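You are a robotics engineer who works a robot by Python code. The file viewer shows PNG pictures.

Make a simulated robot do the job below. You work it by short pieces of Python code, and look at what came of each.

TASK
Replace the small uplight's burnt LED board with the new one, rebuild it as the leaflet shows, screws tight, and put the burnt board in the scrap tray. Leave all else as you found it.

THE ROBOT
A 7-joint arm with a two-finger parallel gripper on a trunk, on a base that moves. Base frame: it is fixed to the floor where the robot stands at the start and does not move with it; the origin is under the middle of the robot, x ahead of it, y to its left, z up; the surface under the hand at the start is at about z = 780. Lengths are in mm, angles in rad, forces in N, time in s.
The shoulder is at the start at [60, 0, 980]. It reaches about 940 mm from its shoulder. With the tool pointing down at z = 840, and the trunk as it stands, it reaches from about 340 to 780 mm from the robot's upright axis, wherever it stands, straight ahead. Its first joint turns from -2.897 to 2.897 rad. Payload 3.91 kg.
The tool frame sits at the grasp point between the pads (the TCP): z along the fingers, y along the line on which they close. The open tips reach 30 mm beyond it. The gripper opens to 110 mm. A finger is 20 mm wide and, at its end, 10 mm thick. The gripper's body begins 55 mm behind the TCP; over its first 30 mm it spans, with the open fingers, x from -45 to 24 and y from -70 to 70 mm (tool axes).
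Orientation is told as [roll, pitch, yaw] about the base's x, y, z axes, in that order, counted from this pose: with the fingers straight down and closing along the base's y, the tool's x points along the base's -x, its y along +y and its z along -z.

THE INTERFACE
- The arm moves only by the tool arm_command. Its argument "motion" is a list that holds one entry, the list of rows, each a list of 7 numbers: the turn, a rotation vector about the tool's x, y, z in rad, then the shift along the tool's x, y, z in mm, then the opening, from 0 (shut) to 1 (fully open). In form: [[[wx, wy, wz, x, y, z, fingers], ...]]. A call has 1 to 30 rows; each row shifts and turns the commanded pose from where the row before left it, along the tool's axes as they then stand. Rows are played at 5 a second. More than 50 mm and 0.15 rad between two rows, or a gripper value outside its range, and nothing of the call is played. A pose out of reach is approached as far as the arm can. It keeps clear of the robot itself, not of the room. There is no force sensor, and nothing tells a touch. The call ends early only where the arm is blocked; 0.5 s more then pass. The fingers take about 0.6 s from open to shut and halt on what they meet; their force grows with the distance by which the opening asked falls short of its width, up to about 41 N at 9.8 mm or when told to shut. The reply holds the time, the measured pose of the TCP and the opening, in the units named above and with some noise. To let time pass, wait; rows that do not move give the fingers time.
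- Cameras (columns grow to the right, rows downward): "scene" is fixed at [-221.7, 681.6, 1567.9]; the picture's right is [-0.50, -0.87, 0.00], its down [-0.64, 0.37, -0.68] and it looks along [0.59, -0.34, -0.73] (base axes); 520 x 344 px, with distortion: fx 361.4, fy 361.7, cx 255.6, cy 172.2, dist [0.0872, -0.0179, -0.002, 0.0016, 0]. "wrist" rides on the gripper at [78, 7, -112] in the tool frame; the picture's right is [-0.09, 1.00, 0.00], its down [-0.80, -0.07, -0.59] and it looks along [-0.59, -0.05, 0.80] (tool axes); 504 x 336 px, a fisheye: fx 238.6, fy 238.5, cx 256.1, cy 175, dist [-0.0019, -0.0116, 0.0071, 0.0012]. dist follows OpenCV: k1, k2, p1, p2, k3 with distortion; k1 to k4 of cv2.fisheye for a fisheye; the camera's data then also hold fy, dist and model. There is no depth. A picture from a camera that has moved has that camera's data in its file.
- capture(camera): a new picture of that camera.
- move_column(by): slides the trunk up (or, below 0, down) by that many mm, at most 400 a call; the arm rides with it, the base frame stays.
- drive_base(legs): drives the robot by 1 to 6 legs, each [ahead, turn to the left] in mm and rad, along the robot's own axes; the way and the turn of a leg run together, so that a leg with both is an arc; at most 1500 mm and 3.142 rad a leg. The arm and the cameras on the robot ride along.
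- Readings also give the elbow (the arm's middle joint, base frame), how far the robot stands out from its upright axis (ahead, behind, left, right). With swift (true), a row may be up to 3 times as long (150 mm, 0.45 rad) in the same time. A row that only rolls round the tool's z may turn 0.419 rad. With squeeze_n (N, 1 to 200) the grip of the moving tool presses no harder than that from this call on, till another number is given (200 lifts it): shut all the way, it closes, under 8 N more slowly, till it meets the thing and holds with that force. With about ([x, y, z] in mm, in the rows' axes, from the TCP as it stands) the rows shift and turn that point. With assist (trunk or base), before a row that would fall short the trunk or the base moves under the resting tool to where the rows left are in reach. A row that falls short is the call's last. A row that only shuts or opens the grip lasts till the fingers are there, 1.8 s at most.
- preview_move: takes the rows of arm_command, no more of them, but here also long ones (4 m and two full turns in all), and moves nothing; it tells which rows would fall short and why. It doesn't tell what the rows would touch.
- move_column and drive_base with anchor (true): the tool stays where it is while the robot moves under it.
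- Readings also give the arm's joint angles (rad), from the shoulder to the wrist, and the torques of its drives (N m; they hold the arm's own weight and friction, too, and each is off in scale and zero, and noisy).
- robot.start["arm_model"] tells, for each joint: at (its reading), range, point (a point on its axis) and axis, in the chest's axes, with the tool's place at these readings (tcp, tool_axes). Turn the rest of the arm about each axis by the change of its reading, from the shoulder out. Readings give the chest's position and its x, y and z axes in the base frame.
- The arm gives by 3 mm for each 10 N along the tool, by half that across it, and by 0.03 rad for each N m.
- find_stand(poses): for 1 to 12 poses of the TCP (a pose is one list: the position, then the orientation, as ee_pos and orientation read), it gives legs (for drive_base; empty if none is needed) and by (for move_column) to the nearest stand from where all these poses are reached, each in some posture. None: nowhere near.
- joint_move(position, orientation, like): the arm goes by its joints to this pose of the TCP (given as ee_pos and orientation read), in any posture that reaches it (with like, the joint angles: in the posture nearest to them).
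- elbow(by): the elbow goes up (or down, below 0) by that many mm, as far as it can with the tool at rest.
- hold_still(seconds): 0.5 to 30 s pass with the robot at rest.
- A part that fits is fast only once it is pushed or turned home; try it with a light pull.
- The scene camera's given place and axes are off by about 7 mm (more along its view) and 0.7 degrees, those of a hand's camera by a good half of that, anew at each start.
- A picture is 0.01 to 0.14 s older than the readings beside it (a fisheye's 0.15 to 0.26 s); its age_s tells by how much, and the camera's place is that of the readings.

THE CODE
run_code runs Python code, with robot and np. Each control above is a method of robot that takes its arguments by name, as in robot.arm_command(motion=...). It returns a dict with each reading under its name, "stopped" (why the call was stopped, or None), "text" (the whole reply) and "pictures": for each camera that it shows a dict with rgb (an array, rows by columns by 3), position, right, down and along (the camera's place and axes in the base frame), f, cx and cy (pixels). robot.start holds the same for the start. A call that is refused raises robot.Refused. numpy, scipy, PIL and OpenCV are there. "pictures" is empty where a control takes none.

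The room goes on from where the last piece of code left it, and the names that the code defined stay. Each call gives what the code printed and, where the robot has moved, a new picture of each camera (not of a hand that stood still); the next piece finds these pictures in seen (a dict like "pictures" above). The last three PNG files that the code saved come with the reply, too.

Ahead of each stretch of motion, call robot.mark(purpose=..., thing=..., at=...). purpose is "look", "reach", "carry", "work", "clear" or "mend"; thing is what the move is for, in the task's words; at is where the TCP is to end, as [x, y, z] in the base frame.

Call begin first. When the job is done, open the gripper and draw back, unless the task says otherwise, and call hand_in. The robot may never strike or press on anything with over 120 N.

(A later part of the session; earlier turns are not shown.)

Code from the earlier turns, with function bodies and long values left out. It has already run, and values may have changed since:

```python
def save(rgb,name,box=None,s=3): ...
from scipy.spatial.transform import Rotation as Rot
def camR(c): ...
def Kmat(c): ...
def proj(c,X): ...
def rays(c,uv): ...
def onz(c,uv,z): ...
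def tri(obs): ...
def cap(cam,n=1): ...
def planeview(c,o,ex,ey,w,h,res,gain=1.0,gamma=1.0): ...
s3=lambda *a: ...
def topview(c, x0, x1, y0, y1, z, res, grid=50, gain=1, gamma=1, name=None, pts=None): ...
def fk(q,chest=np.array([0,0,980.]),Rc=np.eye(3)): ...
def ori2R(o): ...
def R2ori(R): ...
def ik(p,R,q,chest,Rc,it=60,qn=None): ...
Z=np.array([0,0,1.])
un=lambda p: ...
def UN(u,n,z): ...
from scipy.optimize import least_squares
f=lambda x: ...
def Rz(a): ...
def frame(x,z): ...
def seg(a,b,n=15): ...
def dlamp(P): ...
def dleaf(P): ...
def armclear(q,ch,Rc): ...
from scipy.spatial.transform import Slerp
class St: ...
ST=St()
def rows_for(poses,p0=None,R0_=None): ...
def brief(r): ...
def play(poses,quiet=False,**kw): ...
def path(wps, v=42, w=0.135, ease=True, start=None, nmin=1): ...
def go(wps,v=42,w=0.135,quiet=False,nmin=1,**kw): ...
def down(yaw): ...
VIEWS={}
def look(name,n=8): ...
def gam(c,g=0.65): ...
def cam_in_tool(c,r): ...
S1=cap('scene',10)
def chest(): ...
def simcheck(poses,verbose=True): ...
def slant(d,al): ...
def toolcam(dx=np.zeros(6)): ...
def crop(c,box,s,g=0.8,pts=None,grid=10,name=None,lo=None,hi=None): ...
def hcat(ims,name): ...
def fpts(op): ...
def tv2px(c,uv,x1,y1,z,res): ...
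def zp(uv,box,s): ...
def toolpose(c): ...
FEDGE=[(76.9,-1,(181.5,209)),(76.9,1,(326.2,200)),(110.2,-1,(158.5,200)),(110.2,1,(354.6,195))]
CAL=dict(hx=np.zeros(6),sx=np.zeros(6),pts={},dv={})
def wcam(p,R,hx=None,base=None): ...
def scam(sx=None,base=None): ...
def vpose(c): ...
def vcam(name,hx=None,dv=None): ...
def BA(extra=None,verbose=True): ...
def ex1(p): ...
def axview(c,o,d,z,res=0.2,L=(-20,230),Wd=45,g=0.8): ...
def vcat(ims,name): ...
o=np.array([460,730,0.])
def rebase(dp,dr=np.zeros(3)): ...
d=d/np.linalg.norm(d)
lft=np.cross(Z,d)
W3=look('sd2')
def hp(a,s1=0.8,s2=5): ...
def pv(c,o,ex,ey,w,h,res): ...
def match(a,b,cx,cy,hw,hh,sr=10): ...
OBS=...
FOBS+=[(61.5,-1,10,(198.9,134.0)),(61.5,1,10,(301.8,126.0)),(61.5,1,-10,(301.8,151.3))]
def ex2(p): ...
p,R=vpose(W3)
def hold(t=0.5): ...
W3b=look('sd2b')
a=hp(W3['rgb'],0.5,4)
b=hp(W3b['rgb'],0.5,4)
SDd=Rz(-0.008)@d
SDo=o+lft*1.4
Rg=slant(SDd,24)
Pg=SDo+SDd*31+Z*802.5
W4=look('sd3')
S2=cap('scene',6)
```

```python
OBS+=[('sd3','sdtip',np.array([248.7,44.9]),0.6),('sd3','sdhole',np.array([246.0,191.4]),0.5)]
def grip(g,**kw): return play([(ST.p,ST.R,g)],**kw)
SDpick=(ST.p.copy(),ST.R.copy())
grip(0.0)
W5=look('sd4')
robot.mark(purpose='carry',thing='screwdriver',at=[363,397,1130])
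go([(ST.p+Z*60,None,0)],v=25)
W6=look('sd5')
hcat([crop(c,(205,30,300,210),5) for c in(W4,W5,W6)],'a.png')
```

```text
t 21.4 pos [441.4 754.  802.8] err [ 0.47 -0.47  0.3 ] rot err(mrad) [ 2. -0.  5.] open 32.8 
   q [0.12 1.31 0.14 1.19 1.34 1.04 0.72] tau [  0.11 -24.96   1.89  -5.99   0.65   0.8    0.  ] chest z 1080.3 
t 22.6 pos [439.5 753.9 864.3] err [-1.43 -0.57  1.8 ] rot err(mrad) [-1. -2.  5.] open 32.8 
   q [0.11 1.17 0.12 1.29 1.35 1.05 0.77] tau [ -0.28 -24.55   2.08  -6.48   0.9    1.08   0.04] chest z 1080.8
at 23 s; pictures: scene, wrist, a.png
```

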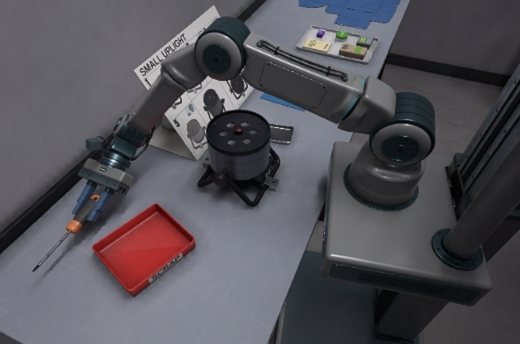

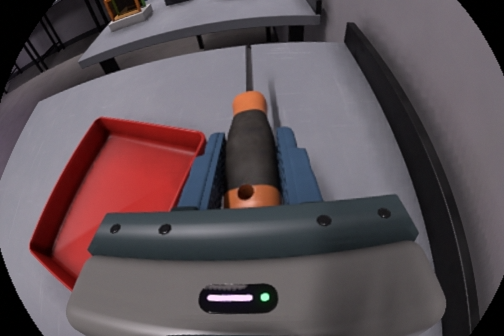

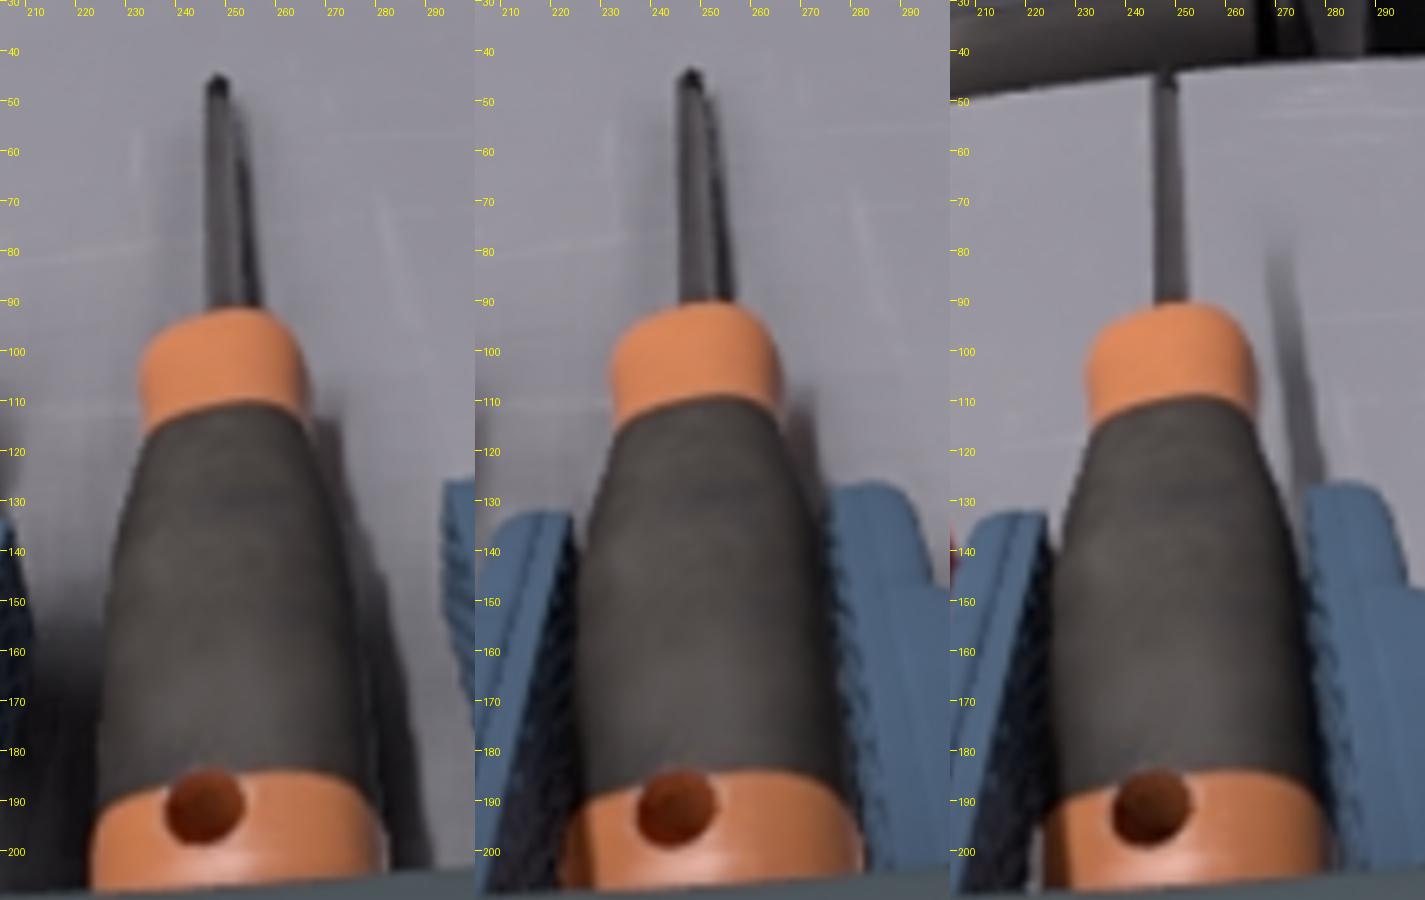

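```python
BA(ex2,False);print(CAL['hx'][:3],CAL['hx'][3:]*1000,CAL['pts']['t0'],CAL['pts']['A'],CAL['pts']['sdtip'],CAL['pts']['sdhole'],CAL['pts']['s1'])
c=vcam('sd3');tc=toolcam(CAL['hx'])
dist=np.linalg.norm(CAL['pts']['sdtip']-c['position'])
TIP=tc['position']+rays(tc,[248.3,43.7])[0]*dist;print(dist,TIP)
dh=np.linalg.norm(CAL['pts']['sdhole']-c['position']);HOLE=tc['position']+rays(tc,[245.6,191.5])[0]*dh;print(HOLE)
# axis: passes 15.5 mm under the hole's mouth, in the fingers' mid-plane
a0=(TIP-HOLE)/np.linalg.norm(TIP-HOLE);up=np.cross([0,1,0],a0);up*=np.sign(up[0])
BUTT=HOLE-up*15.3;BUTT[1]=0
AXS=(TIP-BUTT)/np.linalg.norm(TIP-BUTT);print(BUTT,AXS,np.degrees(np.arctan2(AXS[0],AXS[2])),np.linalg.norm(TIP-BUTT))
def sdR(psi):
    xh=np.array([np.cos(psi),np.sin(psi),0]);W=frame(xh,-Z);T=frame([1,0,0],AXS);return W@T.T
def sdpose(tip,psideg,g=0.0):
    R=sdR(np.radians(psideg));return (np.asarray(tip,float)-R@TIP,R,g)
pts=CAL['pts'];CC=np.mean([pts[k] for k in 'ABCDEF'],0);print(CC,[np.round(np.linalg.norm(pts[k]-CC),1) for k in 'ABCDEF'])
SC=[pts['s1'].copy(),pts['s2'].copy()];SC.append(np.r_[3*CC[:2]-SC[0][:2]-SC[1][:2],SC[0][2]]);print(SC,[np.linalg.norm((s-CC)[:2]) for s in SC])
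ch,Rc=chest();sh=ch+Rc@[60,0,0]
for s in SC:
    az=np.degrees(np.arctan2(*(s-sh)[1::-1]));print('az',az)
    q=np.array([0,0.5,0,1.3,0,1.3,2.8])
    for ps_ in np.arange(az+15,az+346,30):
        p,R,_=sdpose(s,ps_)
        for _ in range(1): q,e=ik(p,R,q,ch,Rc,it=30)
        print('  ',round(ps_),q,round(e,1))
# silhouette check of the handle
t_=np.linspace(0,1,8)[:,None];side=np.cross(AXS,BUTT-tc['position']);side/=np.linalg.norm(side)
crop(W6,(205,30,300,210),6,name='a.png',pts=proj(tc,np.vstack([BUTT+(TIP-BUTT)*t_,BUTT+side*16.4,BUTT-side*16.4,BUTT+AXS*25+side*16.4,BUTT+AXS*25-side*16.4])))
```

```text
[-2.65  1.68  0.76] [-4.01 -7.43 -2.53] [346.26 840.19 776.97] [464.12 371.97 932.21] [339.8  897.09 782.1 ] [448.87 739.42 806.68] [363.47 396.91 937.07]
280.1614260379746 [ 53.77   0.06 168.23]
[ -2.99  -2.86 -16.97]
[-17.61   0.   -12.49] [0.37 0.   0.93] 21.553924437269938 194.30967928031384
[425.25 368.29 932.21] [np.float64(39.0), np.float64(39.1), np.float64(39.2), np.float64(39.1), np.float64(39.2), np.float64(39.1)]
[array([363.47, 396.91, 937.07]), array([431.25, 300.97, 937.08]), array([481.03, 406.98, 937.07])] [np.float64(68.08959746065197), np.float64(67.58052282363006), np.float64(67.88684900310413)]
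az 46.400189662602955
   61 [-0.04  0.18 -0.05  1.92 -0.07  1.41  2.95] 0.0
   91 [-0.08  0.13  0.03  1.98 -0.23  1.34  2.6 ] 0.0
   121 [-0.1   0.05  0.08  2.08 -0.36  1.22  2.22] 0.0
   151 [-0.11 -0.06  0.1   2.21 -0.43  1.04  1.79] 0.0
   181 [-0.13 -0.17  0.04  2.32 -0.42  0.83  1.26] 0.0
   211 [-0.22 -0.26 -0.15  2.39 -0.28  0.68  0.57] 0.0
   241 [-0.44 -0.29 -0.48  2.39 -0.06  0.65 -0.21] 0.0
   271 [-0.71 -0.28 -0.83  2.32  0.11  0.77 -0.94] 0.0
   301 [-0.99 -0.19 -1.19  2.21  0.24  0.97 -1.59] 0.0
   331 [-1.61 -0.19 -1.77  2.08  0.18  1.16 -2.01] 0.0
   361 [-1.82 -0.4  -1.77  1.98 -0.1   1.32 -2.19] 0.0
   391 [-1.96 -0.53 -1.74  1.92 -0.31  1.47 -2.46] 0.0
az 26.488877810526866
   41 [ 0.18  0.17 -0.19  1.93 -0.05  1.41  2.93] 0.0
   71 [ 0.14  0.13 -0.12  1.99 -0.21  1.34  2.58] 0.0
   101 [ 0.11  0.04 -0.06  2.09 -0.35  1.21  2.22] 0.0
   131 [ 0.1  -0.07 -0.04  2.21 -0.44  1.04  1.81] 0.0
   161 [ 0.07 -0.18 -0.09  2.32 -0.45  0.85  1.29] 0.0
   191 [-0.02 -0.27 -0.27  2.39 -0.34  0.69  0.63] 0.0
   221 [-0.24 -0.33 -0.59  2.39 -0.16  0.66 -0.11] 0.0
   251 [-0.54 -0.36 -0.95  2.32 -0.04  0.77 -0.78] 0.0
   281 [-0.88 -0.41 -1.28  2.21 -0.03  0.95 -1.29] 0.0
   311 [-1.19 -0.5  -1.49  2.09 -0.14  1.15 -1.65] 0.0
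   341 [-1.42 -0.63 -1.56  1.99 -0.3   1.36 -1.95] 0.0
   371 [-1.58 -0.73 -1.55  1.93 -0.46  1.55 -2.25] 0.0
az 36.07647985964832
   51 [ 0.1   0.41 -0.12  1.59 -0.04  1.51  2.9 ] 0.0
   81 [ 0.08  0.36 -0.04  1.66 -0.22  1.42  2.54] 0.0
   111 [ 0.08  0.28  0.04  1.79 -0.36  1.27  2.16] 0.0
   141 [ 0.11  0.17  0.1   1.93 -0.45  1.06  1.75] 0.0
   171 [ 0.18  0.07  0.12  2.06 -0.43  0.83  1.21] 0.0
   201 [ 0.26 -0.    0.1   2.14 -0.2   0.65  0.46] 0.0
   231 [ 0.32 -0.    0.02  2.14  0.19  0.65 -0.46] 0.0
   261 [ 0.37  0.07 -0.02  2.06  0.42  0.83 -1.2 ] 0.0
   291 [ 0.43  0.17 -0.01  1.93  0.44  1.06 -1.73] 0.0
   321 [ 0.45  0.28  0.04  1.79  0.34  1.26 -2.14] 0.0
   351 [ 0.44  0.36  0.11  1.66  0.2   1.42 -2.51] 0.0
   381 [ 0.42  0.42  0.19  1.59  0.02  1.51 -2.88] 0.0
at 23 s; pictures: a.png
```

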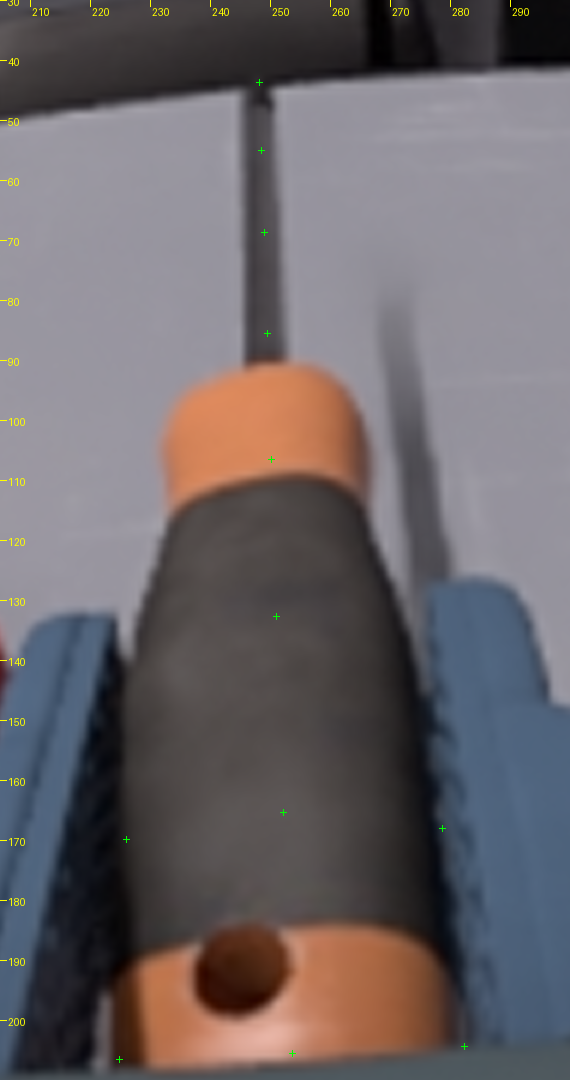

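```python
def tipnow(): return ST.p+ST.R@TIP
pe,Re,_=sdpose(SC[0]+Z*30,66)
Rm=Slerp([0,1],Rot.from_matrix([ST.R,Re]))([0.25,0.75]).as_matrix()
ps=path([(np.array([420,730,990.]),Rm[0],0),(np.array([385,530,1130.]),Rm[1],0),(pe,Re,0)])
for p,R,g in ps: print(p,p+R@TIP,round(dlamp((p+R@TIP)[None])))
simcheck(ps);print(robot.preview_move(motion=[rows_for(ps)])['text'])
```

```text
[437.67 753.7  884.15] [340.68 898.56 855.82] 459
[431.65 748.74 923.21] [343.38 894.84 877.86] 455
[425.67 740.23 959.64] [346.57 885.12 896.85] 445
[419.98 729.96 990.1 ] [350.09 871.15 910.25] 430
[ 414.57  714.93 1016.85] [353.81 849.98 920.61] 409
[ 409.37  692.26 1042.88] [357.48 818.84 931.17] 377
[ 404.33  663.81 1067.28] [360.91 779.72 941.28] 338
[ 399.41  631.41 1089.12] [363.92 734.62 950.26] 293
[ 394.54  596.9  1107.5 ] [366.33 685.6  957.4 ] 244
[ 389.7   562.11 1121.5 ] [367.97 634.73 961.97] 194
[ 384.83  528.89 1130.21] [368.7  584.11 963.22] 145
[ 379.97  495.77 1135.87] [368.45 532.56 963.51] 95
[ 375.16  460.75 1140.41] [367.2  478.4  964.85] 45
[ 370.39  424.37 1142.99] [364.88 422.45 966.47] 6
[ 368.26  407.69 1143.3 ] [363.47 396.91 967.07] 7
rows 15 arm clearance lamp/leaf [152. 128.] q end [-0.6   0.18 -0.66  1.87 -0.02  1.48  2.79] qmin [-0.6   0.18 -0.66  1.33 -0.02  0.92  0.85] qmax [0.09 1.11 0.1  1.87 1.34 1.48 2.79]
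every row is in reach
at 23 s; pictures: scene, wrist
```

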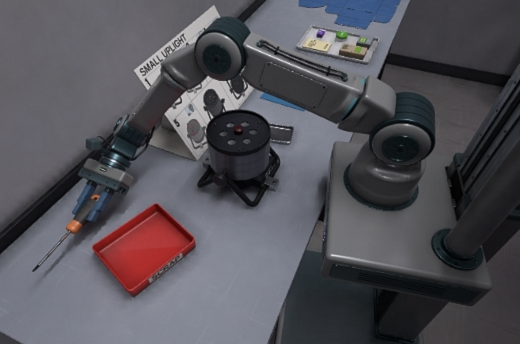

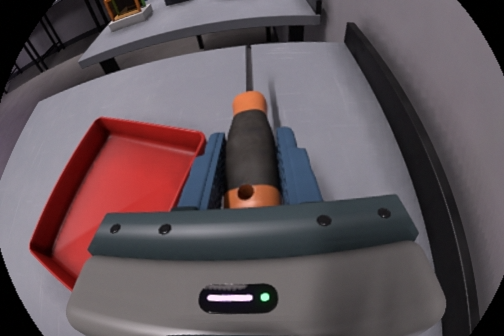

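```python
robot.mark(purpose='carry',thing='screwdriver',at=list(map(float,pe)))
ps=path([(np.array([420,730,995.]),Rm[0],0),(np.array([385,530,1145.]),Rm[1],0),(pe,Re,0)])
play(ps);brief(hold())
def showcov(name,fn='a.png',z=None,box=(150,0,350,130),s=7,extra=None):
    c=vcam(name);P_=[pts[k] for k in 'ABCDEF']+SC
    if extra is not None: P_=P_+list(extra)
    return crop(c,box,s,g=0.6,name=fn,pts=np.vstack([proj(c,P_),proj(toolcam(CAL['hx']),TIP)]))
look('h1');showcov('h1')
S2=cap('scene',6);crop(S2,(170,0,330,180),6,name='c.png',pts=proj(scam(),[vpose(VIEWS['h1'])[0]+vpose(VIEWS['h1'])[1]@TIP]+SC))
```

```text
t 26.0 pos [ 364.7  406.6 1142.7] err [-3.56 -1.09 -0.6 ] rot err(mrad) [ 3. -1.  3.] open 32.8 
   q [-0.55  0.15 -0.59  1.89 -0.04  1.47  2.81] tau [ -0.29 -10.11  -0.85  -7.13  -0.21   0.54   0.04] chest z 1080.8 
t 26.5 pos [ 364.5  406.7 1142.7] err [-3.76 -0.99 -0.6 ] rot err(mrad) [4. 1. 4.] open 32.8 
   q [-0.55  0.15 -0.58  1.89 -0.04  1.47  2.81] tau [ 0.24 -9.96 -0.85 -7.58 -0.14  0.51 -0.02] chest z 1080.8
at 26 s; pictures: scene, wrist, a.png, c.png
```

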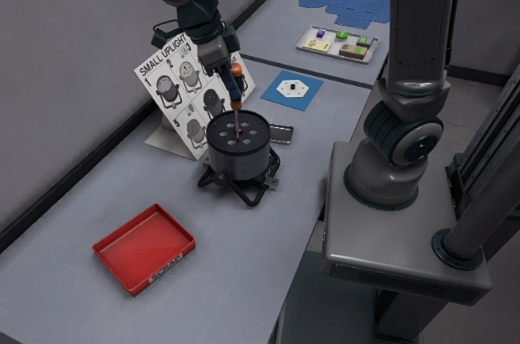

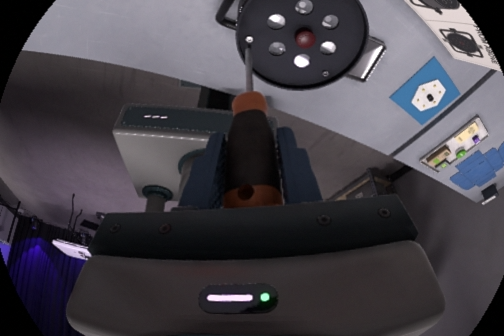

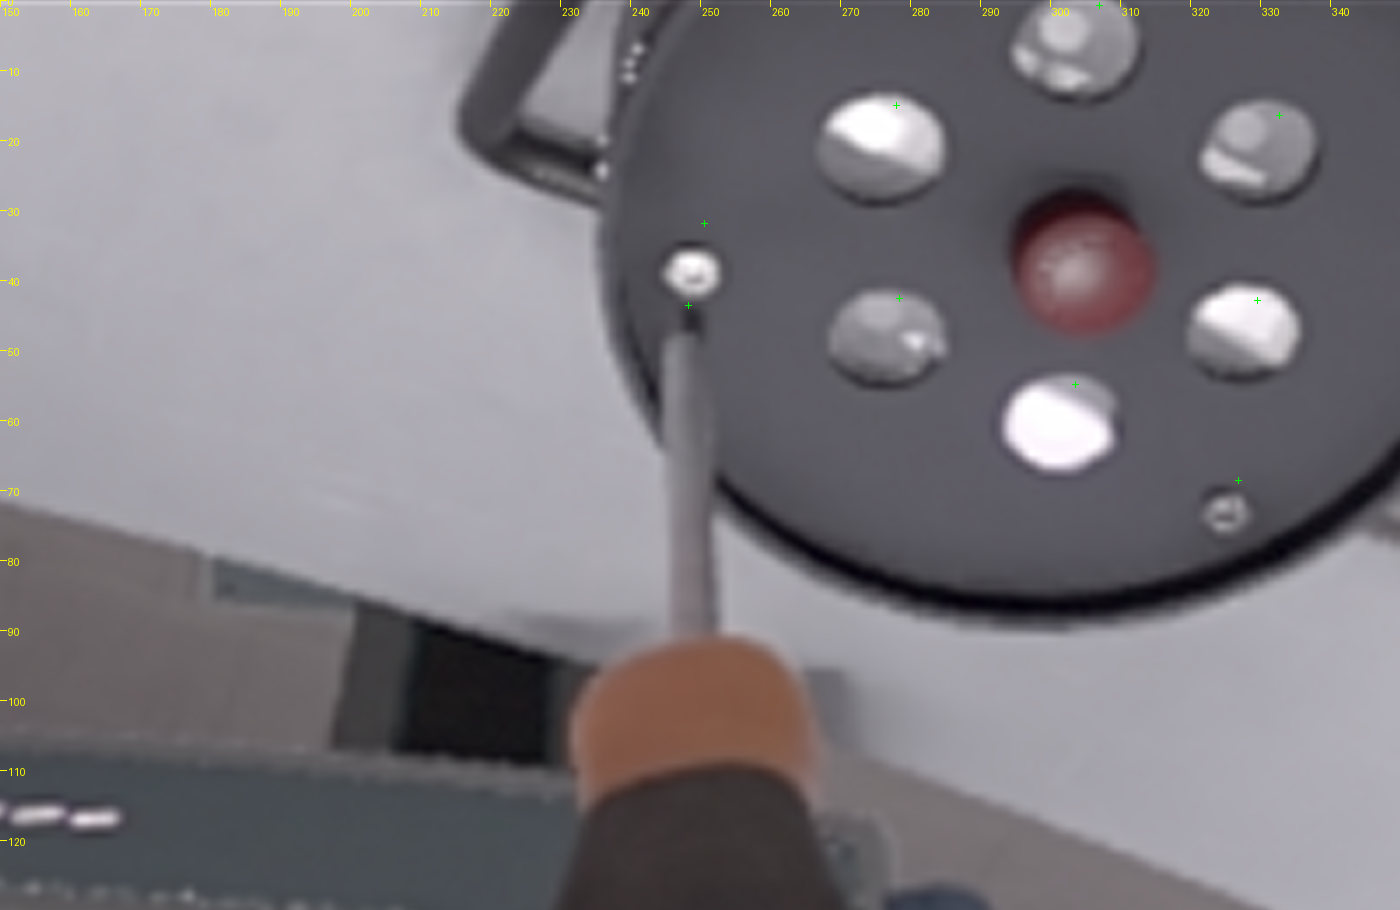

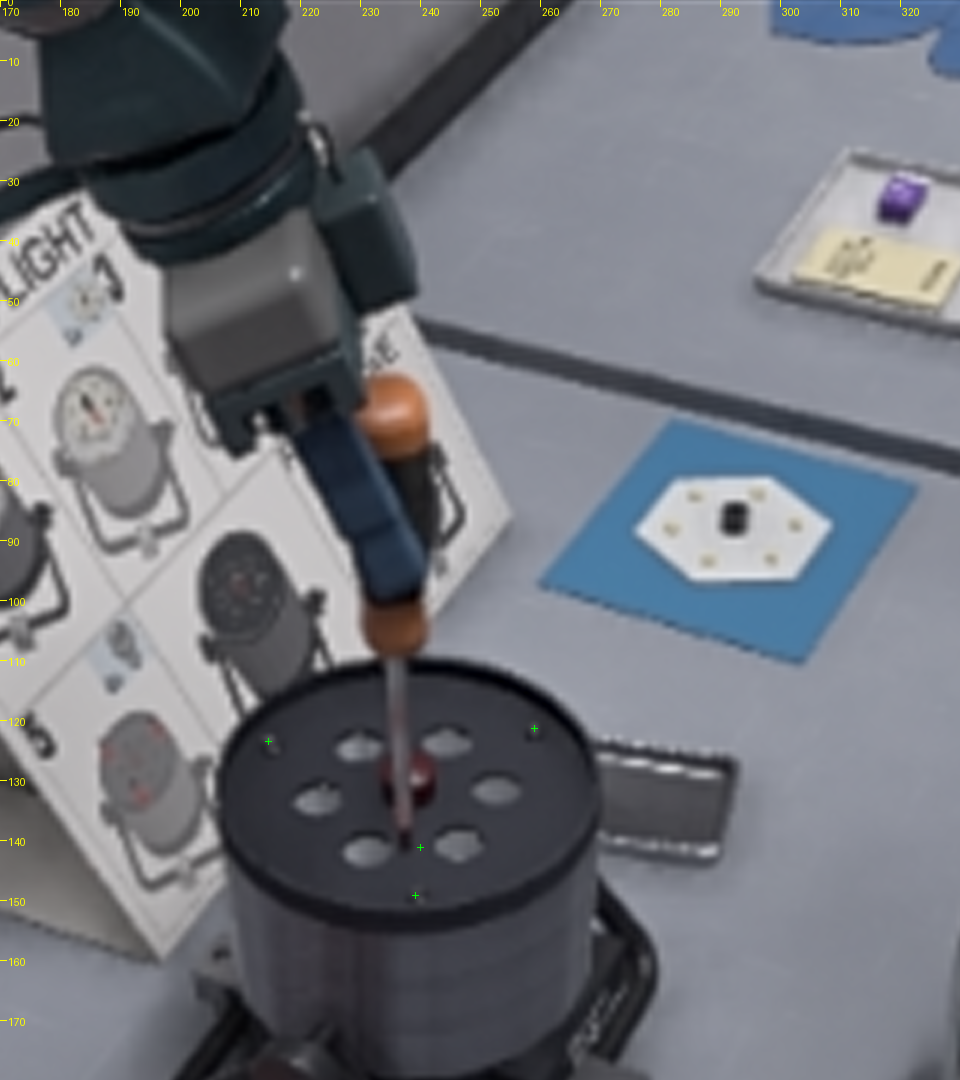

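```python
for p,R,r in ST.log+[(0,0,VIEWS['start']['r']),(0,0,VIEWS['start2']['r'])]:
    pf,Rf,_,_=fk(np.array(r['joint angles']),np.array(r['chest position']),np.array(r['chest axes']).T)
    print(r['clock'],np.array(r['ee_pos'])-pf,1000*Rot.from_matrix(ori2R(r['orientation'])@Rf.T).as_rotvec(),r['chest position'],r['robot x, y, heading'],r['chest axes'][2])
for n,c in VIEWS.items():
    p,R=toolpose(c);print(n,p-c['r']['ee_pos'],1000*Rot.from_matrix(R@ori2R(c['r']['orientation']).T).as_rotvec())
topview(vcam('h1'),325,525,255,465,932.2,0.2,10,gamma=0.6,name='a.png')
```

```text
14.1 [-1.36  0.47 -0.17] [0.94 0.38 0.15] [90.9, 106.0, 1080.7] [88.1, 105.8, 0.854] [0.0, 0.0002, 1.0]
17.3 [-0.33 -0.58 -0.65] [-0.91 -0.55 -1.34] [91.0, 106.0, 1080.3] [88.1, 105.8, 0.854] [0.0001, 0.0002, 1.0]
18.8 [-0.24  0.07  0.45] [ 1.02 -1.34  0.13] [91.1, 106.1, 1080.3] [88.1, 105.8, 0.854] [0.0002, 0.0002, 1.0]
19.3 [ 0.62 -0.79 -0.84] [-0.4   0.35 -1.95] [90.9, 105.9, 1080.3] [88.1, 105.8, 0.854] [0.0, 0.0001, 1.0]
20.4 [ 0.26 -0.28 -0.48] [ 0.41 -0.    1.09] [90.9, 106.0, 1080.4] [88.1, 105.8, 0.854] [0.0, 0.0002, 1.0]
21.4 [ 0.24 -1.09 -1.02] [-0.78  0.41 -1.04] [90.9, 105.9, 1080.3] [88.1, 105.8, 0.854] [0.0, 0.0001, 1.0]
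22.6 [1.53 1.33 1.07] [ 0.27 -0.12  1.15] [89.2, 104.6, 1080.8] [88.1, 105.8, 0.854] [-0.0001, 0.0001, 1.0]
26.0 [0.05 1.29 0.37] [-0.66  2.27 -0.53] [89.3, 104.7, 1080.8] [88.1, 105.8, 0.854] [0.0, 0.0002, 1.0]
26.5 [0.39 1.   0.45] [-1.55  1.88 -2.24] [89.3, 104.6, 1080.8] [88.1, 105.8, 0.854] [0.0, 0.0001, 1.0]
0.0 [ 0.38 -2.    0.84] [-0.93 -1.14 -2.17] [-0.7, 0.7, 979.2] [-1.0, 3.0, 0.001] [0.0, 0.0001, 1.0]
12.6 [ 1.01 -0.99  0.48] [ 0.03 -0.4  -3.23] [90.8, 105.8, 1080.7] [88.2, 105.9, 0.854] [-0.0001, -0.0001, 1.0]
start2 [-1.57 -0.46 -0.71] [0.71 0.77 0.23]
cover1 [ 0.01 -2.01 -0.48] [-0.11 -0.32 -1.54]
sd1 [-0.77 -0.79  0.25] [-1.29  0.32  1.03]
start [-0.5   0.91  0.07] [-0.52  0.1   1.64]
sd2 [-0.62  0.14 -1.15] [-0.46  1.48 -0.57]
sd2b [-0.78  0.07 -1.2 ] [-0.96  0.97 -0.36]
sd3 [-0.55 -0.12 -0.28] [-2.64 -1.02 -0.3 ]
sd4 [-1.3  -0.06 -1.19] [-0.33  0.39 -2.43]
sd5 [-1.32  0.18 -0.7 ] [-0.15  0.4  -0.22]
h1 [-0.5  -1.25 -0.52] [ 0.59 -1.85  1.2 ]
at 26 s; pictures: a.png
```

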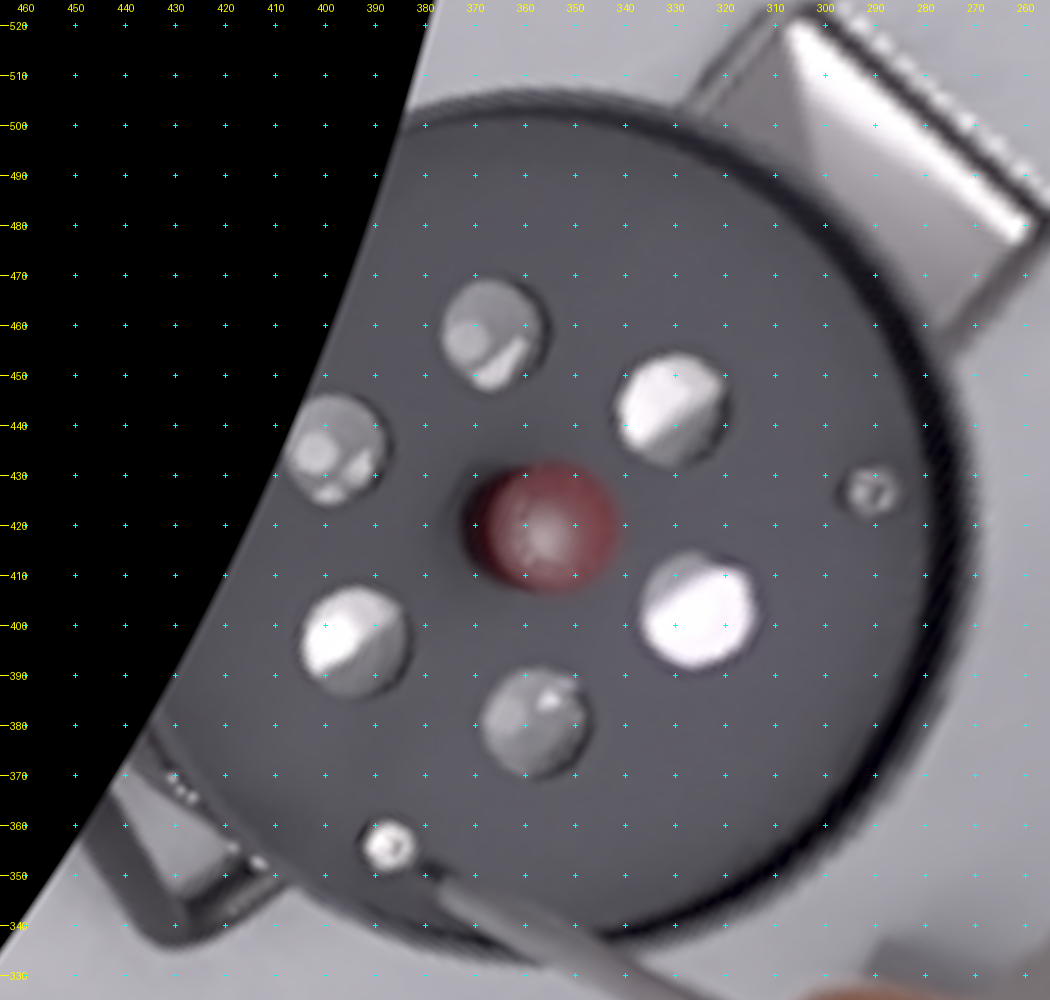

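```python
c=vcam('h1')
for k,uv in dict(A=(495,334),B=(672,409),C=(700,609),D=(538,722),E=(357,642),F=(338,449),s1=(388,845),s2=(873,491)).items(): OBS.append(('h1',k,tv2px(c,uv,525,465,932.2,0.2),0.35))
crop(VIEWS['h1'],(370,40,470,140),10,name='a.png')
crop(S1,(255,60,335,120),12,name='b.png')
BA(ex2)
```

```text
cover1 {'A': [0.0, -0.1], 'B': [0.4, 0.3], 'C': [-0.2, 0.4], 'D': [-0.2, -0.1], 'E': [-0.1, -0.3], 'F': [-0.2, -0.3], 's1': [-0.3, -0.1], 's2': [0.1, 0.4]}
h1 {'A': [0.1, 0.1], 'B': [-0.2, 0.5], 'C': [-0.1, -0.4], 'D': [-0.1, -0.2], 'E': [0.1, -0.0], 'F': [0.4, -0.1], 's1': [0.1, -0.5], 's2': [-0.3, 0.1]}
sd1 {'sdtip': [0.2, -0.2], 'sdhole': [-0.1, -0.2], 't0': [-0.1, 0.1], 't1': [0.1, 0.1], 't2': [0.0, -0.1], 't3': [-0.1, -0.1]}
sd2 {'sdtip': [-0.2, 0.3], 'sdhole': [0.0, -0.1], 't0': [0.1, -0.1], 't1': [-0.1, -0.1], 't2': [-0.0, 0.1], 't3': [0.1, 0.1]}
sd3 {'sdtip': [0.1, -0.0], 'sdhole': [0.0, 0.0]}
start {'sdtip': [0.4, -0.1], 'sdhole': [-0.6, 0.7]}
start2 {'B': [0.1, -0.2], 'C': [0.2, -0.3], 'D': [-0.0, 0.4], 'E': [-0.3, 0.3], 's1': [0.0, 0.0], 's2': [0.1, -0.2], 'mat1': [0.1, 0.2]}
scene {'A': [-0.2, 0.1], 'B': [-0.0, 0.0], 'C': [0.2, -0.1], 'D': [-0.2, 0.1], 'E': [-0.2, -0.1], 'F': [-0.1, 0.1], 's1': [0.0, 0.1], 's2': [-0.1, -0.2], 'mat1': [0.2, 0.2], 'sdhole': [0.3, 0.0], 'sdtip': [0.0, -0.1]}
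fingers [-0.03 -0.04  0.28  0.02  0.17  0.2  -0.03 -0.49 -0.27  0.05  0.22 -0.1   0.21 -0.36  0.13  0.64  0.2   0.36  0.05  0.01 -0.21 -0.3 ]
cost 38.86912493125199 hx [-1.76  2.3  -1.97] [-7.04 -4.37 -2.56] sd [0.79 0.42 0.86] [3.5  2.34 1.79] sx [10.36  2.39 -8.99] [ 4.39 -5.92  7.57] fp [1.12 9.65]
cover1 [-1.25 -3.41  0.48] [-1.82  0.75  3.64]
h1 [ 0.79  0.55 -0.42] [ 1.32 -2.02 -1.79]
sd1 [-0.05 -0.03  0.1 ] [ 0.34  0.29 -0.1 ]
sd2 [-0.29  0.34 -0.04] [-0.58 -0.45  0.22]
sd3 [ 0.13 -0.01 -0.03] [ 0.07  0.03 -0.13]
start [ 0.22 -0.06  0.06] [ 0.26 -0.74 -1.28]
start2 [ 0.13  0.41 -0.05] [ 0.9  -0.29  0.11]
A [459.79 370.73 937.79] [0.82 0.78 1.38]
B [444.26 335.61 937.78] [0.76 0.78 1.38]
C [405.43 331.57 937.79] [0.67 0.76 1.38]
D [383.26 363.17 937.79] [0.64 0.72 1.38]
E [399.25 398.41 937.79] [0.66 0.75 1.38]
F [437.64 401.9  937.8 ] [0.78 0.78 1.38]
mat1 [569.86  34.71 779.08] [2.67 2.14 1.69]
s1 [360.62 394.97 942.71] [0.64 0.75 1.41]
s2 [427.83 300.45 942.7 ] [0.74 0.82 1.41]
sdhole [449.26 738.89 806.86] [0.67 0.72 1.82]
sdtip [339.28 897.44 783.46] [1.25 1.55 1.44]
t0 [345.73 840.28 778.06] [1.23 1.26 1.67]
t1 [403.39 869.17 778.03] [0.9  1.46 1.67]
t2 [336.69 989.23 778.1 ] [1.5  2.53 1.68]
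t3 [279.9  918.53 778.11] [1.83 1.94 1.68]
at 26 s; pictures: a.png, b.png
```

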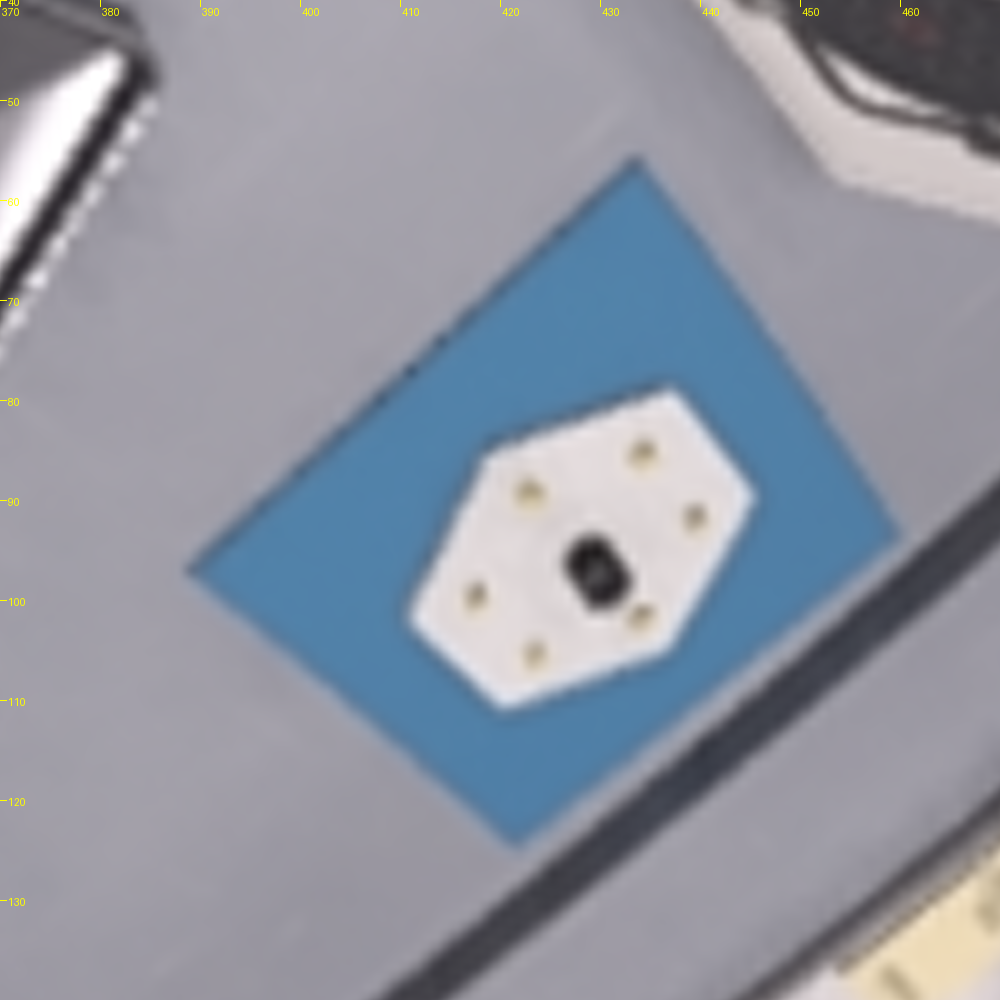

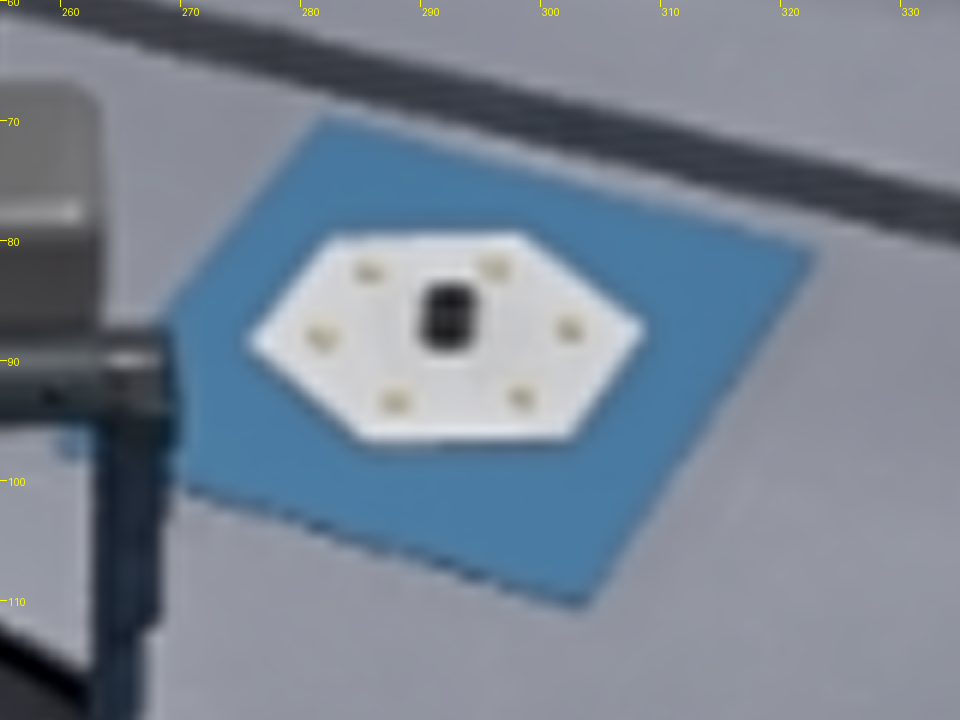

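```python
def add(view,box,s,dd,sig=0.4):
    for k,uv in dd.items(): OBS.append((view,k,np.array(uv,float)/s+np.array(box[:2]),sig))
add('h1',(370,40),10,dict(mat1=(184,570),mat2=(637,153),mat3=(903,537),mat4=(517,850),L1=(475,595),L2=(529,491),L3=(643,451),L4=(695,517),L5=(640,616),L6=(535,654)),0.4)
add('scene',(255,60),12,dict(mat3=(325,111),mat4=(819,256),L1=(521,399),L2=(396,402),L3=(322,337),L4=(369,272),L5=(495,269),L6=(570,330)),0.4)
add('scene',(170,0),6,dict(mat2=(538,584)),0.5)
add('start2',(130,120),12,dict(L1=(505,1012),L2=(665,1062)),0.6)
VS=dict(cover1=(3,0.005),sd1=(2,0.003),sd2=(0.9,0.002),sd3=(1,0.002))
TOBS=[('h1','TIP',np.array([170+404/6,852/6]),0.6)]   # tool-fixed points seen by the scene camera
CAL['dq']=np.zeros(9)
def kcorr(r,dq):
    q=np.array(r['joint angles']);ch=np.array(r['chest position']);Rc=np.array(r['chest axes']).T
    p,R,P_,A_=fk(q,ch,Rc);J=np.vstack([np.cross(A_,p-P_).T,A_.T])
    # sag: gravity moments of a rough mass model about joints 2 and 4
    ms=[(2.0,(P_[1]+P_[3])/2),(1.5,P_[3]),(1.5,P_[5]),(1.0,(P_[6]+p)/2)]
    t2=sum(m*np.cross(x-P_[1],-Z)@A_[1] for m,x in ms)/100;t4=sum(m*np.cross(x-P_[3],-Z)@A_[3] for m,x in ms[2:])/100
    return np.c_[J,J[:,1]*t2/20,J[:,3]*t4/8]
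def vtrue(name,dq=None,dv=None):
    c=VIEWS[name]
    if 'J' not in c: c['J']=kcorr(c['r'],None);c['vp']=vpose(c)
    e=c['J']@(CAL['dq'] if dq is None else dq)+(CAL['dv'].get(name,np.zeros(6)) if dv is None else dv)
    return c['vp'][0]+e[:3],Rot.from_rotvec(e[3:]).as_matrix()@c['vp'][1]
def vcam(name,hx=None,dv=None,dq=None):
    p,R=vtrue(name,dq,dv);return wcam(p,R,hx,VIEWS[name])
TP={'TIP':TIP}
def BA(extra=None,verbose=True,sq=0.003,show=None):
    pn=sorted({o[1] for o in OBS});vn=sorted(({o[0] for o in OBS}|{o[0] for o in TOBS})-{'scene'})
    for k in pn:
        if k not in CAL['pts']:
            ob=[(scam() if o[0]=='scene' else vcam(o[0]),o[2]) for o in OBS if o[1]==k]
            CAL['pts'][k]=tri(ob)[0] if len(ob)>1 else onz(ob[0][0],ob[0][1],900)
    x0=np.r_[CAL['hx'],CAL['sx'],0,10,CAL['dq'],np.ravel([CAL['dv'].get(v,np.zeros(6)) for v in vn]),np.ravel([CAL['pts'][k] for k in pn])]
    def un_(x): return x[:6],x[6:12],x[12:14],x[14:23],dict(zip(vn,x[23:23+6*len(vn)].reshape(-1,6))),dict(zip(pn,x[23+6*len(vn):].reshape(-1,3)))
    byv={v:[o for o in OBS if o[0]==v] for v in vn+['scene']}
    def f(x,parts=False):
        hx,sx,fp,dq,dv,pts=un_(x);res=[];sc=scam(sx)
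        for v,ob in byv.items():
            if not ob: continue
            c=sc if v=='scene' else vcam(v,hx,dv[v],dq)
            e=(proj(c,[pts[o[1]] for o in ob])-np.array([o[2] for o in ob]))
            if parts: print(v,'rms',round(np.sqrt((e**2).mean()),2),{o[1]:np.round(ee,1).tolist() for o,ee in zip(ob,e) if np.abs(ee).max()>0.6})
            res.append((e/np.array([o[3] for o in ob])[:,None]).ravel())
        for v,k,uv,sg in TOBS:
            p,R=vtrue(v,dq,dv[v]);e=proj(sc,p+R@(TP[k] if isinstance(k,str) else k))[0]-uv;res.append(e/sg)
            if parts: print('T',v,e)
        t=toolcam(hx)
        e=proj(t,[[np.sign(x_)*fp[1],s*(op/2+fp[0]),30] for op,s,x_,uv in FOBS])-np.array([o[3] for o in FOBS]);res.append(e.ravel()/0.5)
        for op,s,uv in FEDGE:
            ry=rays(t,uv)[0];nrm=np.cross(ry,[0,0,1.]);nrm/=np.linalg.norm(nrm);res.append([(np.array([-fp[1],s*(op/2+fp[0]),0])-t['position'])@nrm/0.4])
        res+= [hx/np.r_[[3]*3,[0.006]*3],sx/np.r_[[7]*3,[0.012]*3],[fp[0]/0.3,(fp[1]-10)/0.6],dq/sq]
        for v in vn: a,b=VS.get(v,(0.7,0.003));res.append(dv[v]/np.r_[[a]*3,[b]*3])
        if extra: res.append(extra(pts))
        return np.concatenate([np.ravel(a) for a in res])
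    s=least_squares(f,x0,x_scale='jac',loss='soft_l1',f_scale=2,max_nfev=15)
    hx,sx,fp,dq,dv,pts=un_(s.x);CAL.update(hx=hx,sx=sx,dv=dv,dq=dq);CAL['pts'].update(pts)
    if verbose:
        sd=np.sqrt(np.diag(np.linalg.pinv(s.jac.T@s.jac)));f(s.x,True)
        print('cost',round(s.cost,1),'hx',hx[:3],hx[3:]*1000,'sx',sx[:3],sx[3:]*1000,'fp',fp,'\ndq',dq*1000,sd[14:23]*1000)
        for v in vn: print(v,dv[v][:3],dv[v][3:]*1000,'kin',(VIEWS[v]['J']@dq)[:3])
        for k in (show or pn): print(k,pts[k],un_(sd)[5][k])
def ex3(p):
    z=np.array([p[k][2] for k in 'ABCDEF']);t=np.array([p['t%d'%k][2] for k in range(4)]);m=np.array([p['mat%d'%k][2]-1 for k in range(1,5)]);l=np.array([p['L%d'%k][2] for k in range(1,7)])
    return np.r_[(z-z.mean())/0.1,(p['s1'][2]-p['s2'][2])/0.1,(t-t.mean())/0.3,(m-t.mean())/0.7,(l-l.mean())/0.2,(t.mean()-780)/3]
for sq in(1e-5,0.003):
    BA(ex3,sq=sq,show=['A','D','s1','s2','t0','mat1','L1','sdtip']);print()
```

```text
cover1 rms 0.15 {}
h1 rms 0.14 {}
sd1 rms 0.1 {}
sd2 rms 0.11 {}
sd3 rms 0.1 {}
start rms 0.36 {}
start2 rms 0.2 {}
scene rms 0.15 {}
T h1 [0.38 0.77]
cost 26.4 hx [-2.06  2.08  0.38] [-1.79 -5.51 -2.09] sx [ 7.65 -6.23 -4.8 ] [7.66 0.97 9.38] fp [0.55 9.54] 
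dq [ 0. -0. -0.  0. -0.  0. -0. -0.  0.] [0.01 0.01 0.01 0.01 0.01 0.01 0.01 0.01 0.01]
cover1 [-3.32 -4.8   3.28] [-3.05  1.21  9.71] kin [ 0. -0.  0.]
h1 [0.53 0.04 0.23] [-0.95 -1.92 -4.49] kin [ 0. -0.  0.]
sd1 [-0.29  0.42  0.7 ] [ 0.44  0.38 -0.24] kin [ 0. -0.  0.]
sd2 [-0.27  0.29 -0.13] [-0.25 -0.3   0.1 ] kin [ 0. -0.  0.]
sd3 [ 0.32 -0.23 -0.  ] [ 0.17  0.08 -0.29] kin [ 0. -0.  0.]
start [ 0.03 -0.01  0.07] [ 0.67 -0.2   0.15] kin [ 0. -0.  0.]
start2 [-0.42  0.12 -0.22] [-0.25  0.19  2.08] kin [ 0. -0. -0.]
A [457.83 369.02 940.23] [0.93 0.85 1.13]
D [381.99 361.18 940.22] [0.79 0.78 1.13]
s1 [359.43 392.56 945.16] [0.79 0.78 1.16]
s2 [426.39 299.25 945.16] [0.89 0.88 1.15]
t0 [345.46 840.68 776.01] [1.57 1.63 1.87]
mat1 [573.24  34.19 776.89] [2.16 2.28 1.95]
L1 [661.65  -3.44 781.51] [2.89 2.92 2.61]
sdtip [339.22 897.56 781.54] [1.38 1.76 1.57]

cover1 rms 0.15 {}
h1 rms 0.14 {}
sd1 rms 0.09 {}
sd2 rms 0.1 {}
sd3 rms 0.11 {}
start rms 0.37 {}
start2 rms 0.2 {}
scene rms 0.15 {}
T h1 [0.39 0.74]
cost 26.0 hx [-2.08  2.03  0.32] [-2.06 -5.77 -2.08] sx [ 7.31 -6.7  -4.8 ] [6.83 1.51 9.61] fp [0.56 9.54] 
dq [ 0.23 -0.55 -0.57  0.03 -1.98  0.13 -0.54 -0.55 -0.21] [2.87 2.67 2.38 2.63 2.73 2.49 2.6  2.48 2.53]
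cover1 [-3.08 -4.83  3.22] [-3.01  1.16  9.19] kin [ 0.36 -0.4   0.32]
h1 [0.45 0.08 0.19] [-0.71 -1.57 -4.41] kin [ 0.51 -0.48  0.36]
sd1 [-0.58  0.43  0.63] [ 0.41  0.36 -0.16] kin [ 0.5  -0.31  0.55]
sd2 [-0.24  0.28 -0.14] [-0.26 -0.24  0.07] kin [ 0.42 -0.24  0.49]
sd3 [ 0.41 -0.28 -0.06] [ 0.17  0.07 -0.3 ] kin [ 0.44 -0.2   0.5 ]
start [0.   0.01 0.09] [ 0.98 -0.02  0.53] kin [ 0.41 -0.57  0.37]
start2 [-0.34  0.1  -0.16] [-0.23 -0.05  1.71] kin [ 0.36 -0.43  0.14]
A [458.59 368.58 940.41] [1.82 1.59 1.62]
D [382.68 360.7  940.41] [1.7  1.46 1.61]
s1 [360.07 392.08 945.34] [1.69 1.4  1.59]
s2 [427.17 298.75 945.34] [1.8  1.59 1.59]
t0 [345.81 840.46 776.07] [2.85 2.35 2.32]
mat1 [574.63  33.38 776.95] [3.5  3.1  2.38]
L1 [663.3   -4.38 781.49] [4.26 3.68 2.91]
sdtip [339.56 897.27 781.72] [2.94 2.35 2.49]
at 26 s; pictures: none, as the robot has not moved
```

```python
VS.update(cover1=(8,0.015),sd1=(5,0.008),sd2=(1.5,0.003),sd3=(2,0.003))
def refine(va,vb,uv,hw=14,hh=12):
    a=hp(VIEWS[va]['rgb'],0.5,4);b=hp(VIEWS[vb]['rgb'],0.5,4);m=match(a,b,int(round(uv[0])),int(round(uv[1])),hw,hh,4);return np.array(uv)+np.array(m[:2]),m[2]
for k in('sdtip','sdhole'):
    uv=[o[2] for o in OBS if o[0]=='sd2' and o[1]==k][0];u2,m=refine('sd2','sd2b',uv,8,6);print(k,uv,u2,m);OBS.append(('sd2b',k,u2,0.4))
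OBS+=[('sd4','sdtip',np.array([248.3,43.7]),0.5),('sd4','sdhole',np.array([245.6,191.5]),0.5)]
# scratches between the two settled views
ims=[hp(pv(vcam(n),o+Z*778+d*90+lft*80,d,-lft,300,200,0.5),1.5,8) for n in('sd1','sd2b','sd4')]
X=lambda a,b:o+Z*778+d*(90+a*0.5)+lft*(80-b*0.5)
for k,(cx,cy,hw,hh) in enumerate([(130,105,55,25),(110,235,60,30),(372,262,36,60),(330,90,70,50)]):
    base=[o_[2] for o_ in OBS if o_[0]=='sd1' and o_[1]=='t%d'%k][0];Pw=onz(vcam('sd1'),base,778);a0=((Pw-o)@d-90)*2;b0=(80-(Pw-o)@lft)*2
    for j,n in((1,'sd2b'),(2,'sd4')):
        m=match(ims[0],ims[j],cx,cy,hw,hh);print(k,n,np.round(m,2))
        if m[2]>0.6 and max(abs(m[0]),abs(m[1]))<9: OBS.append((n,'t%d'%k,proj(vcam(n),X(a0+m[0],b0+m[1]))[0],0.35))
def settip():
    global TIP
    c=vcam('sd4');tc=toolcam(CAL['hx']);dist=np.linalg.norm(CAL['pts']['sdtip']-c['position']);TIP=tc['position']+rays(tc,[248.3,43.7])[0]*dist;TP['TIP']=TIP;print('dist',dist,TIP)
BA(ex3,False,sq=0.001);settip();BA(ex3,sq=0.001,show=['A','D','s1','s2','t0','mat1','L1','sdtip','sdhole']);settip()
```

```text
sdtip [250.3  67.8] [250.08  67.59] 0.978323
sdhole [249.8 201. ] [249.03 200.85] 0.9775796
0 sd2b [-1.48 -1.1   0.83]
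0 sd4 [-0.95 -2.13  0.8 ]
1 sd2b [-1.35 -0.65  0.94]
1 sd4 [-0.64 -1.54  0.94]
2 sd2b [-0.92 -1.13  0.88]
2 sd4 [ 1.05 -1.73  0.83]
3 sd2b [-0.82 -0.42  0.81]
3 sd4 [ 0.02 -1.77  0.83]
dist 280.36777795865265 [ 53.53  -0.11 168.3 ]
cover1 rms 0.11 {}
h1 rms 0.13 {}
sd1 rms 0.12 {}
sd2 rms 0.06 {}
sd2b rms 0.07 {}
sd3 rms 0.13 {}
sd4 rms 0.07 {}
start rms 0.37 {}
start2 rms 0.18 {}
scene rms 0.15 {}
T h1 [0.42 0.86]
cost 23.1 hx [-2.11  2.04  0.72] [-1.06 -5.68 -2.27] sx [ 7.44 -7.28 -5.06] [7.43 1.64 9.63] fp [0.48 9.52] 
dq [ 0.02 -0.05 -0.11  0.07 -0.18  0.07 -0.03 -0.08  0.07] [0.99 0.97 0.96 0.97 0.98 0.96 0.98 0.96 0.96]
cover1 [-3.34 -4.59  3.71] [-8.08  4.35 14.1 ] kin [-0.01 -0.09 -0.  ]
h1 [ 0.47 -0.07  0.32] [-1.06 -1.47 -2.82] kin [ 0.02 -0.1   0.  ]
sd1 [-0.64 -0.09  1.46] [ 0.52  1.36 -0.24] kin [ 0.03 -0.08  0.03]
sd2 [-0.67 -0.24  0.28] [0.33 0.1  0.24] kin [ 0.02 -0.07  0.03]
sd2b [ 0.01  0.06 -0.  ] [-0.16  0.01  0.73] kin [ 0.02 -0.07  0.03]
sd3 [ 0.14 -1.02  0.84] [ 0.6   0.32 -0.62] kin [ 0.02 -0.06  0.03]
sd4 [ 0.11  0.2  -0.22] [-1.09 -0.79 -0.79] kin [ 0.02 -0.06  0.03]
start [-0.02  0.01  0.08] [0.95 0.12 0.66] kin [ 0.01 -0.1  -0.02]
start2 [-0.48  0.07 -0.16] [-0.75  0.17  2.44] kin [-0.02 -0.08 -0.04]
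A [457.54 368.82 940.49] [1.14 1.05 1.26]
D [381.86 360.72 940.49] [1.02 0.98 1.26]
s1 [359.22 392.02 945.47] [1.03 0.97 1.27]
s2 [426.43 298.96 945.47] [1.1  1.08 1.27]
t0 [344.92 840.17 776.19] [1.86 1.73 1.81]
mat1 [573.46  33.93 777.09] [2.31 2.45 1.9 ]
L1 [661.97  -3.68 781.63] [3.01 3.08 2.58]
sdtip [338.95 896.93 782.17] [1.73 1.87 1.68]
sdhole [448.65 738.6  807.25] [1.14 1.02 2.04]
dist 280.3819064255202 [ 53.51  -0.11 168.34]
at 26 s; pictures: none, as the robot has not moved
```

```python
pts=CAL['pts'];CC=np.mean([pts[k] for k in 'ABCDEF'],0)
SC=[pts['s1'].copy(),pts['s2'].copy()];SC.append(np.r_[3*CC[:2]-SC[0][:2]-SC[1][:2],SC[0][2]]);print(CC,SC,[round(np.linalg.norm((s-CC)[:2]),2) for s in SC],[round(np.linalg.norm(pts[k]-CC),1) for k in 'ABCDEF'])
def tipof(name): p,R=vtrue(name);return p+R@TIP
print('tip h1',tipof('h1'),'cmd',tipnow())
OFF=tipnow()-tipof('h1')
rebase(-OFF*np.array([1,1,1]))
PSI=66
robot.mark(purpose='reach',thing='first screw',at=list(map(float,sdpose(SC[0],PSI)[0])))
go([sdpose(SC[0]+Z*6,PSI)],v=8);hold()
look('h2');print(tipof('h2')-SC[0])
showcov('h2',box=(215,0,345,100),s=11)
```

```text
[419.78 364.71 940.49] [array([359.22, 392.02, 945.47]), array([426.43, 298.96, 945.47]), array([473.7 , 403.16, 945.47])] [np.float64(66.44), np.float64(66.09), np.float64(66.22)] [np.float64(38.0), np.float64(38.3), np.float64(38.5), np.float64(38.1), np.float64(38.2), np.float64(38.1)]
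tip h1 [359.94 395.46 966.5 ] cmd [363.19 396.73 967.07]
t 27.5 pos [ 365.6  403.  1128.3] err [1.31 0.02 0.61] rot err(mrad) [4. 1. 4.] open 32.8 
   q [-0.55  0.17 -0.59  1.92 -0.03  1.43  2.8 ] tau [ 0.47 -9.79 -0.66 -7.56 -0.03  0.44 -0.05] chest z 1080.8 
[1.31 0.41 6.02]
at 28 s; pictures: scene, wrist, a.png
```

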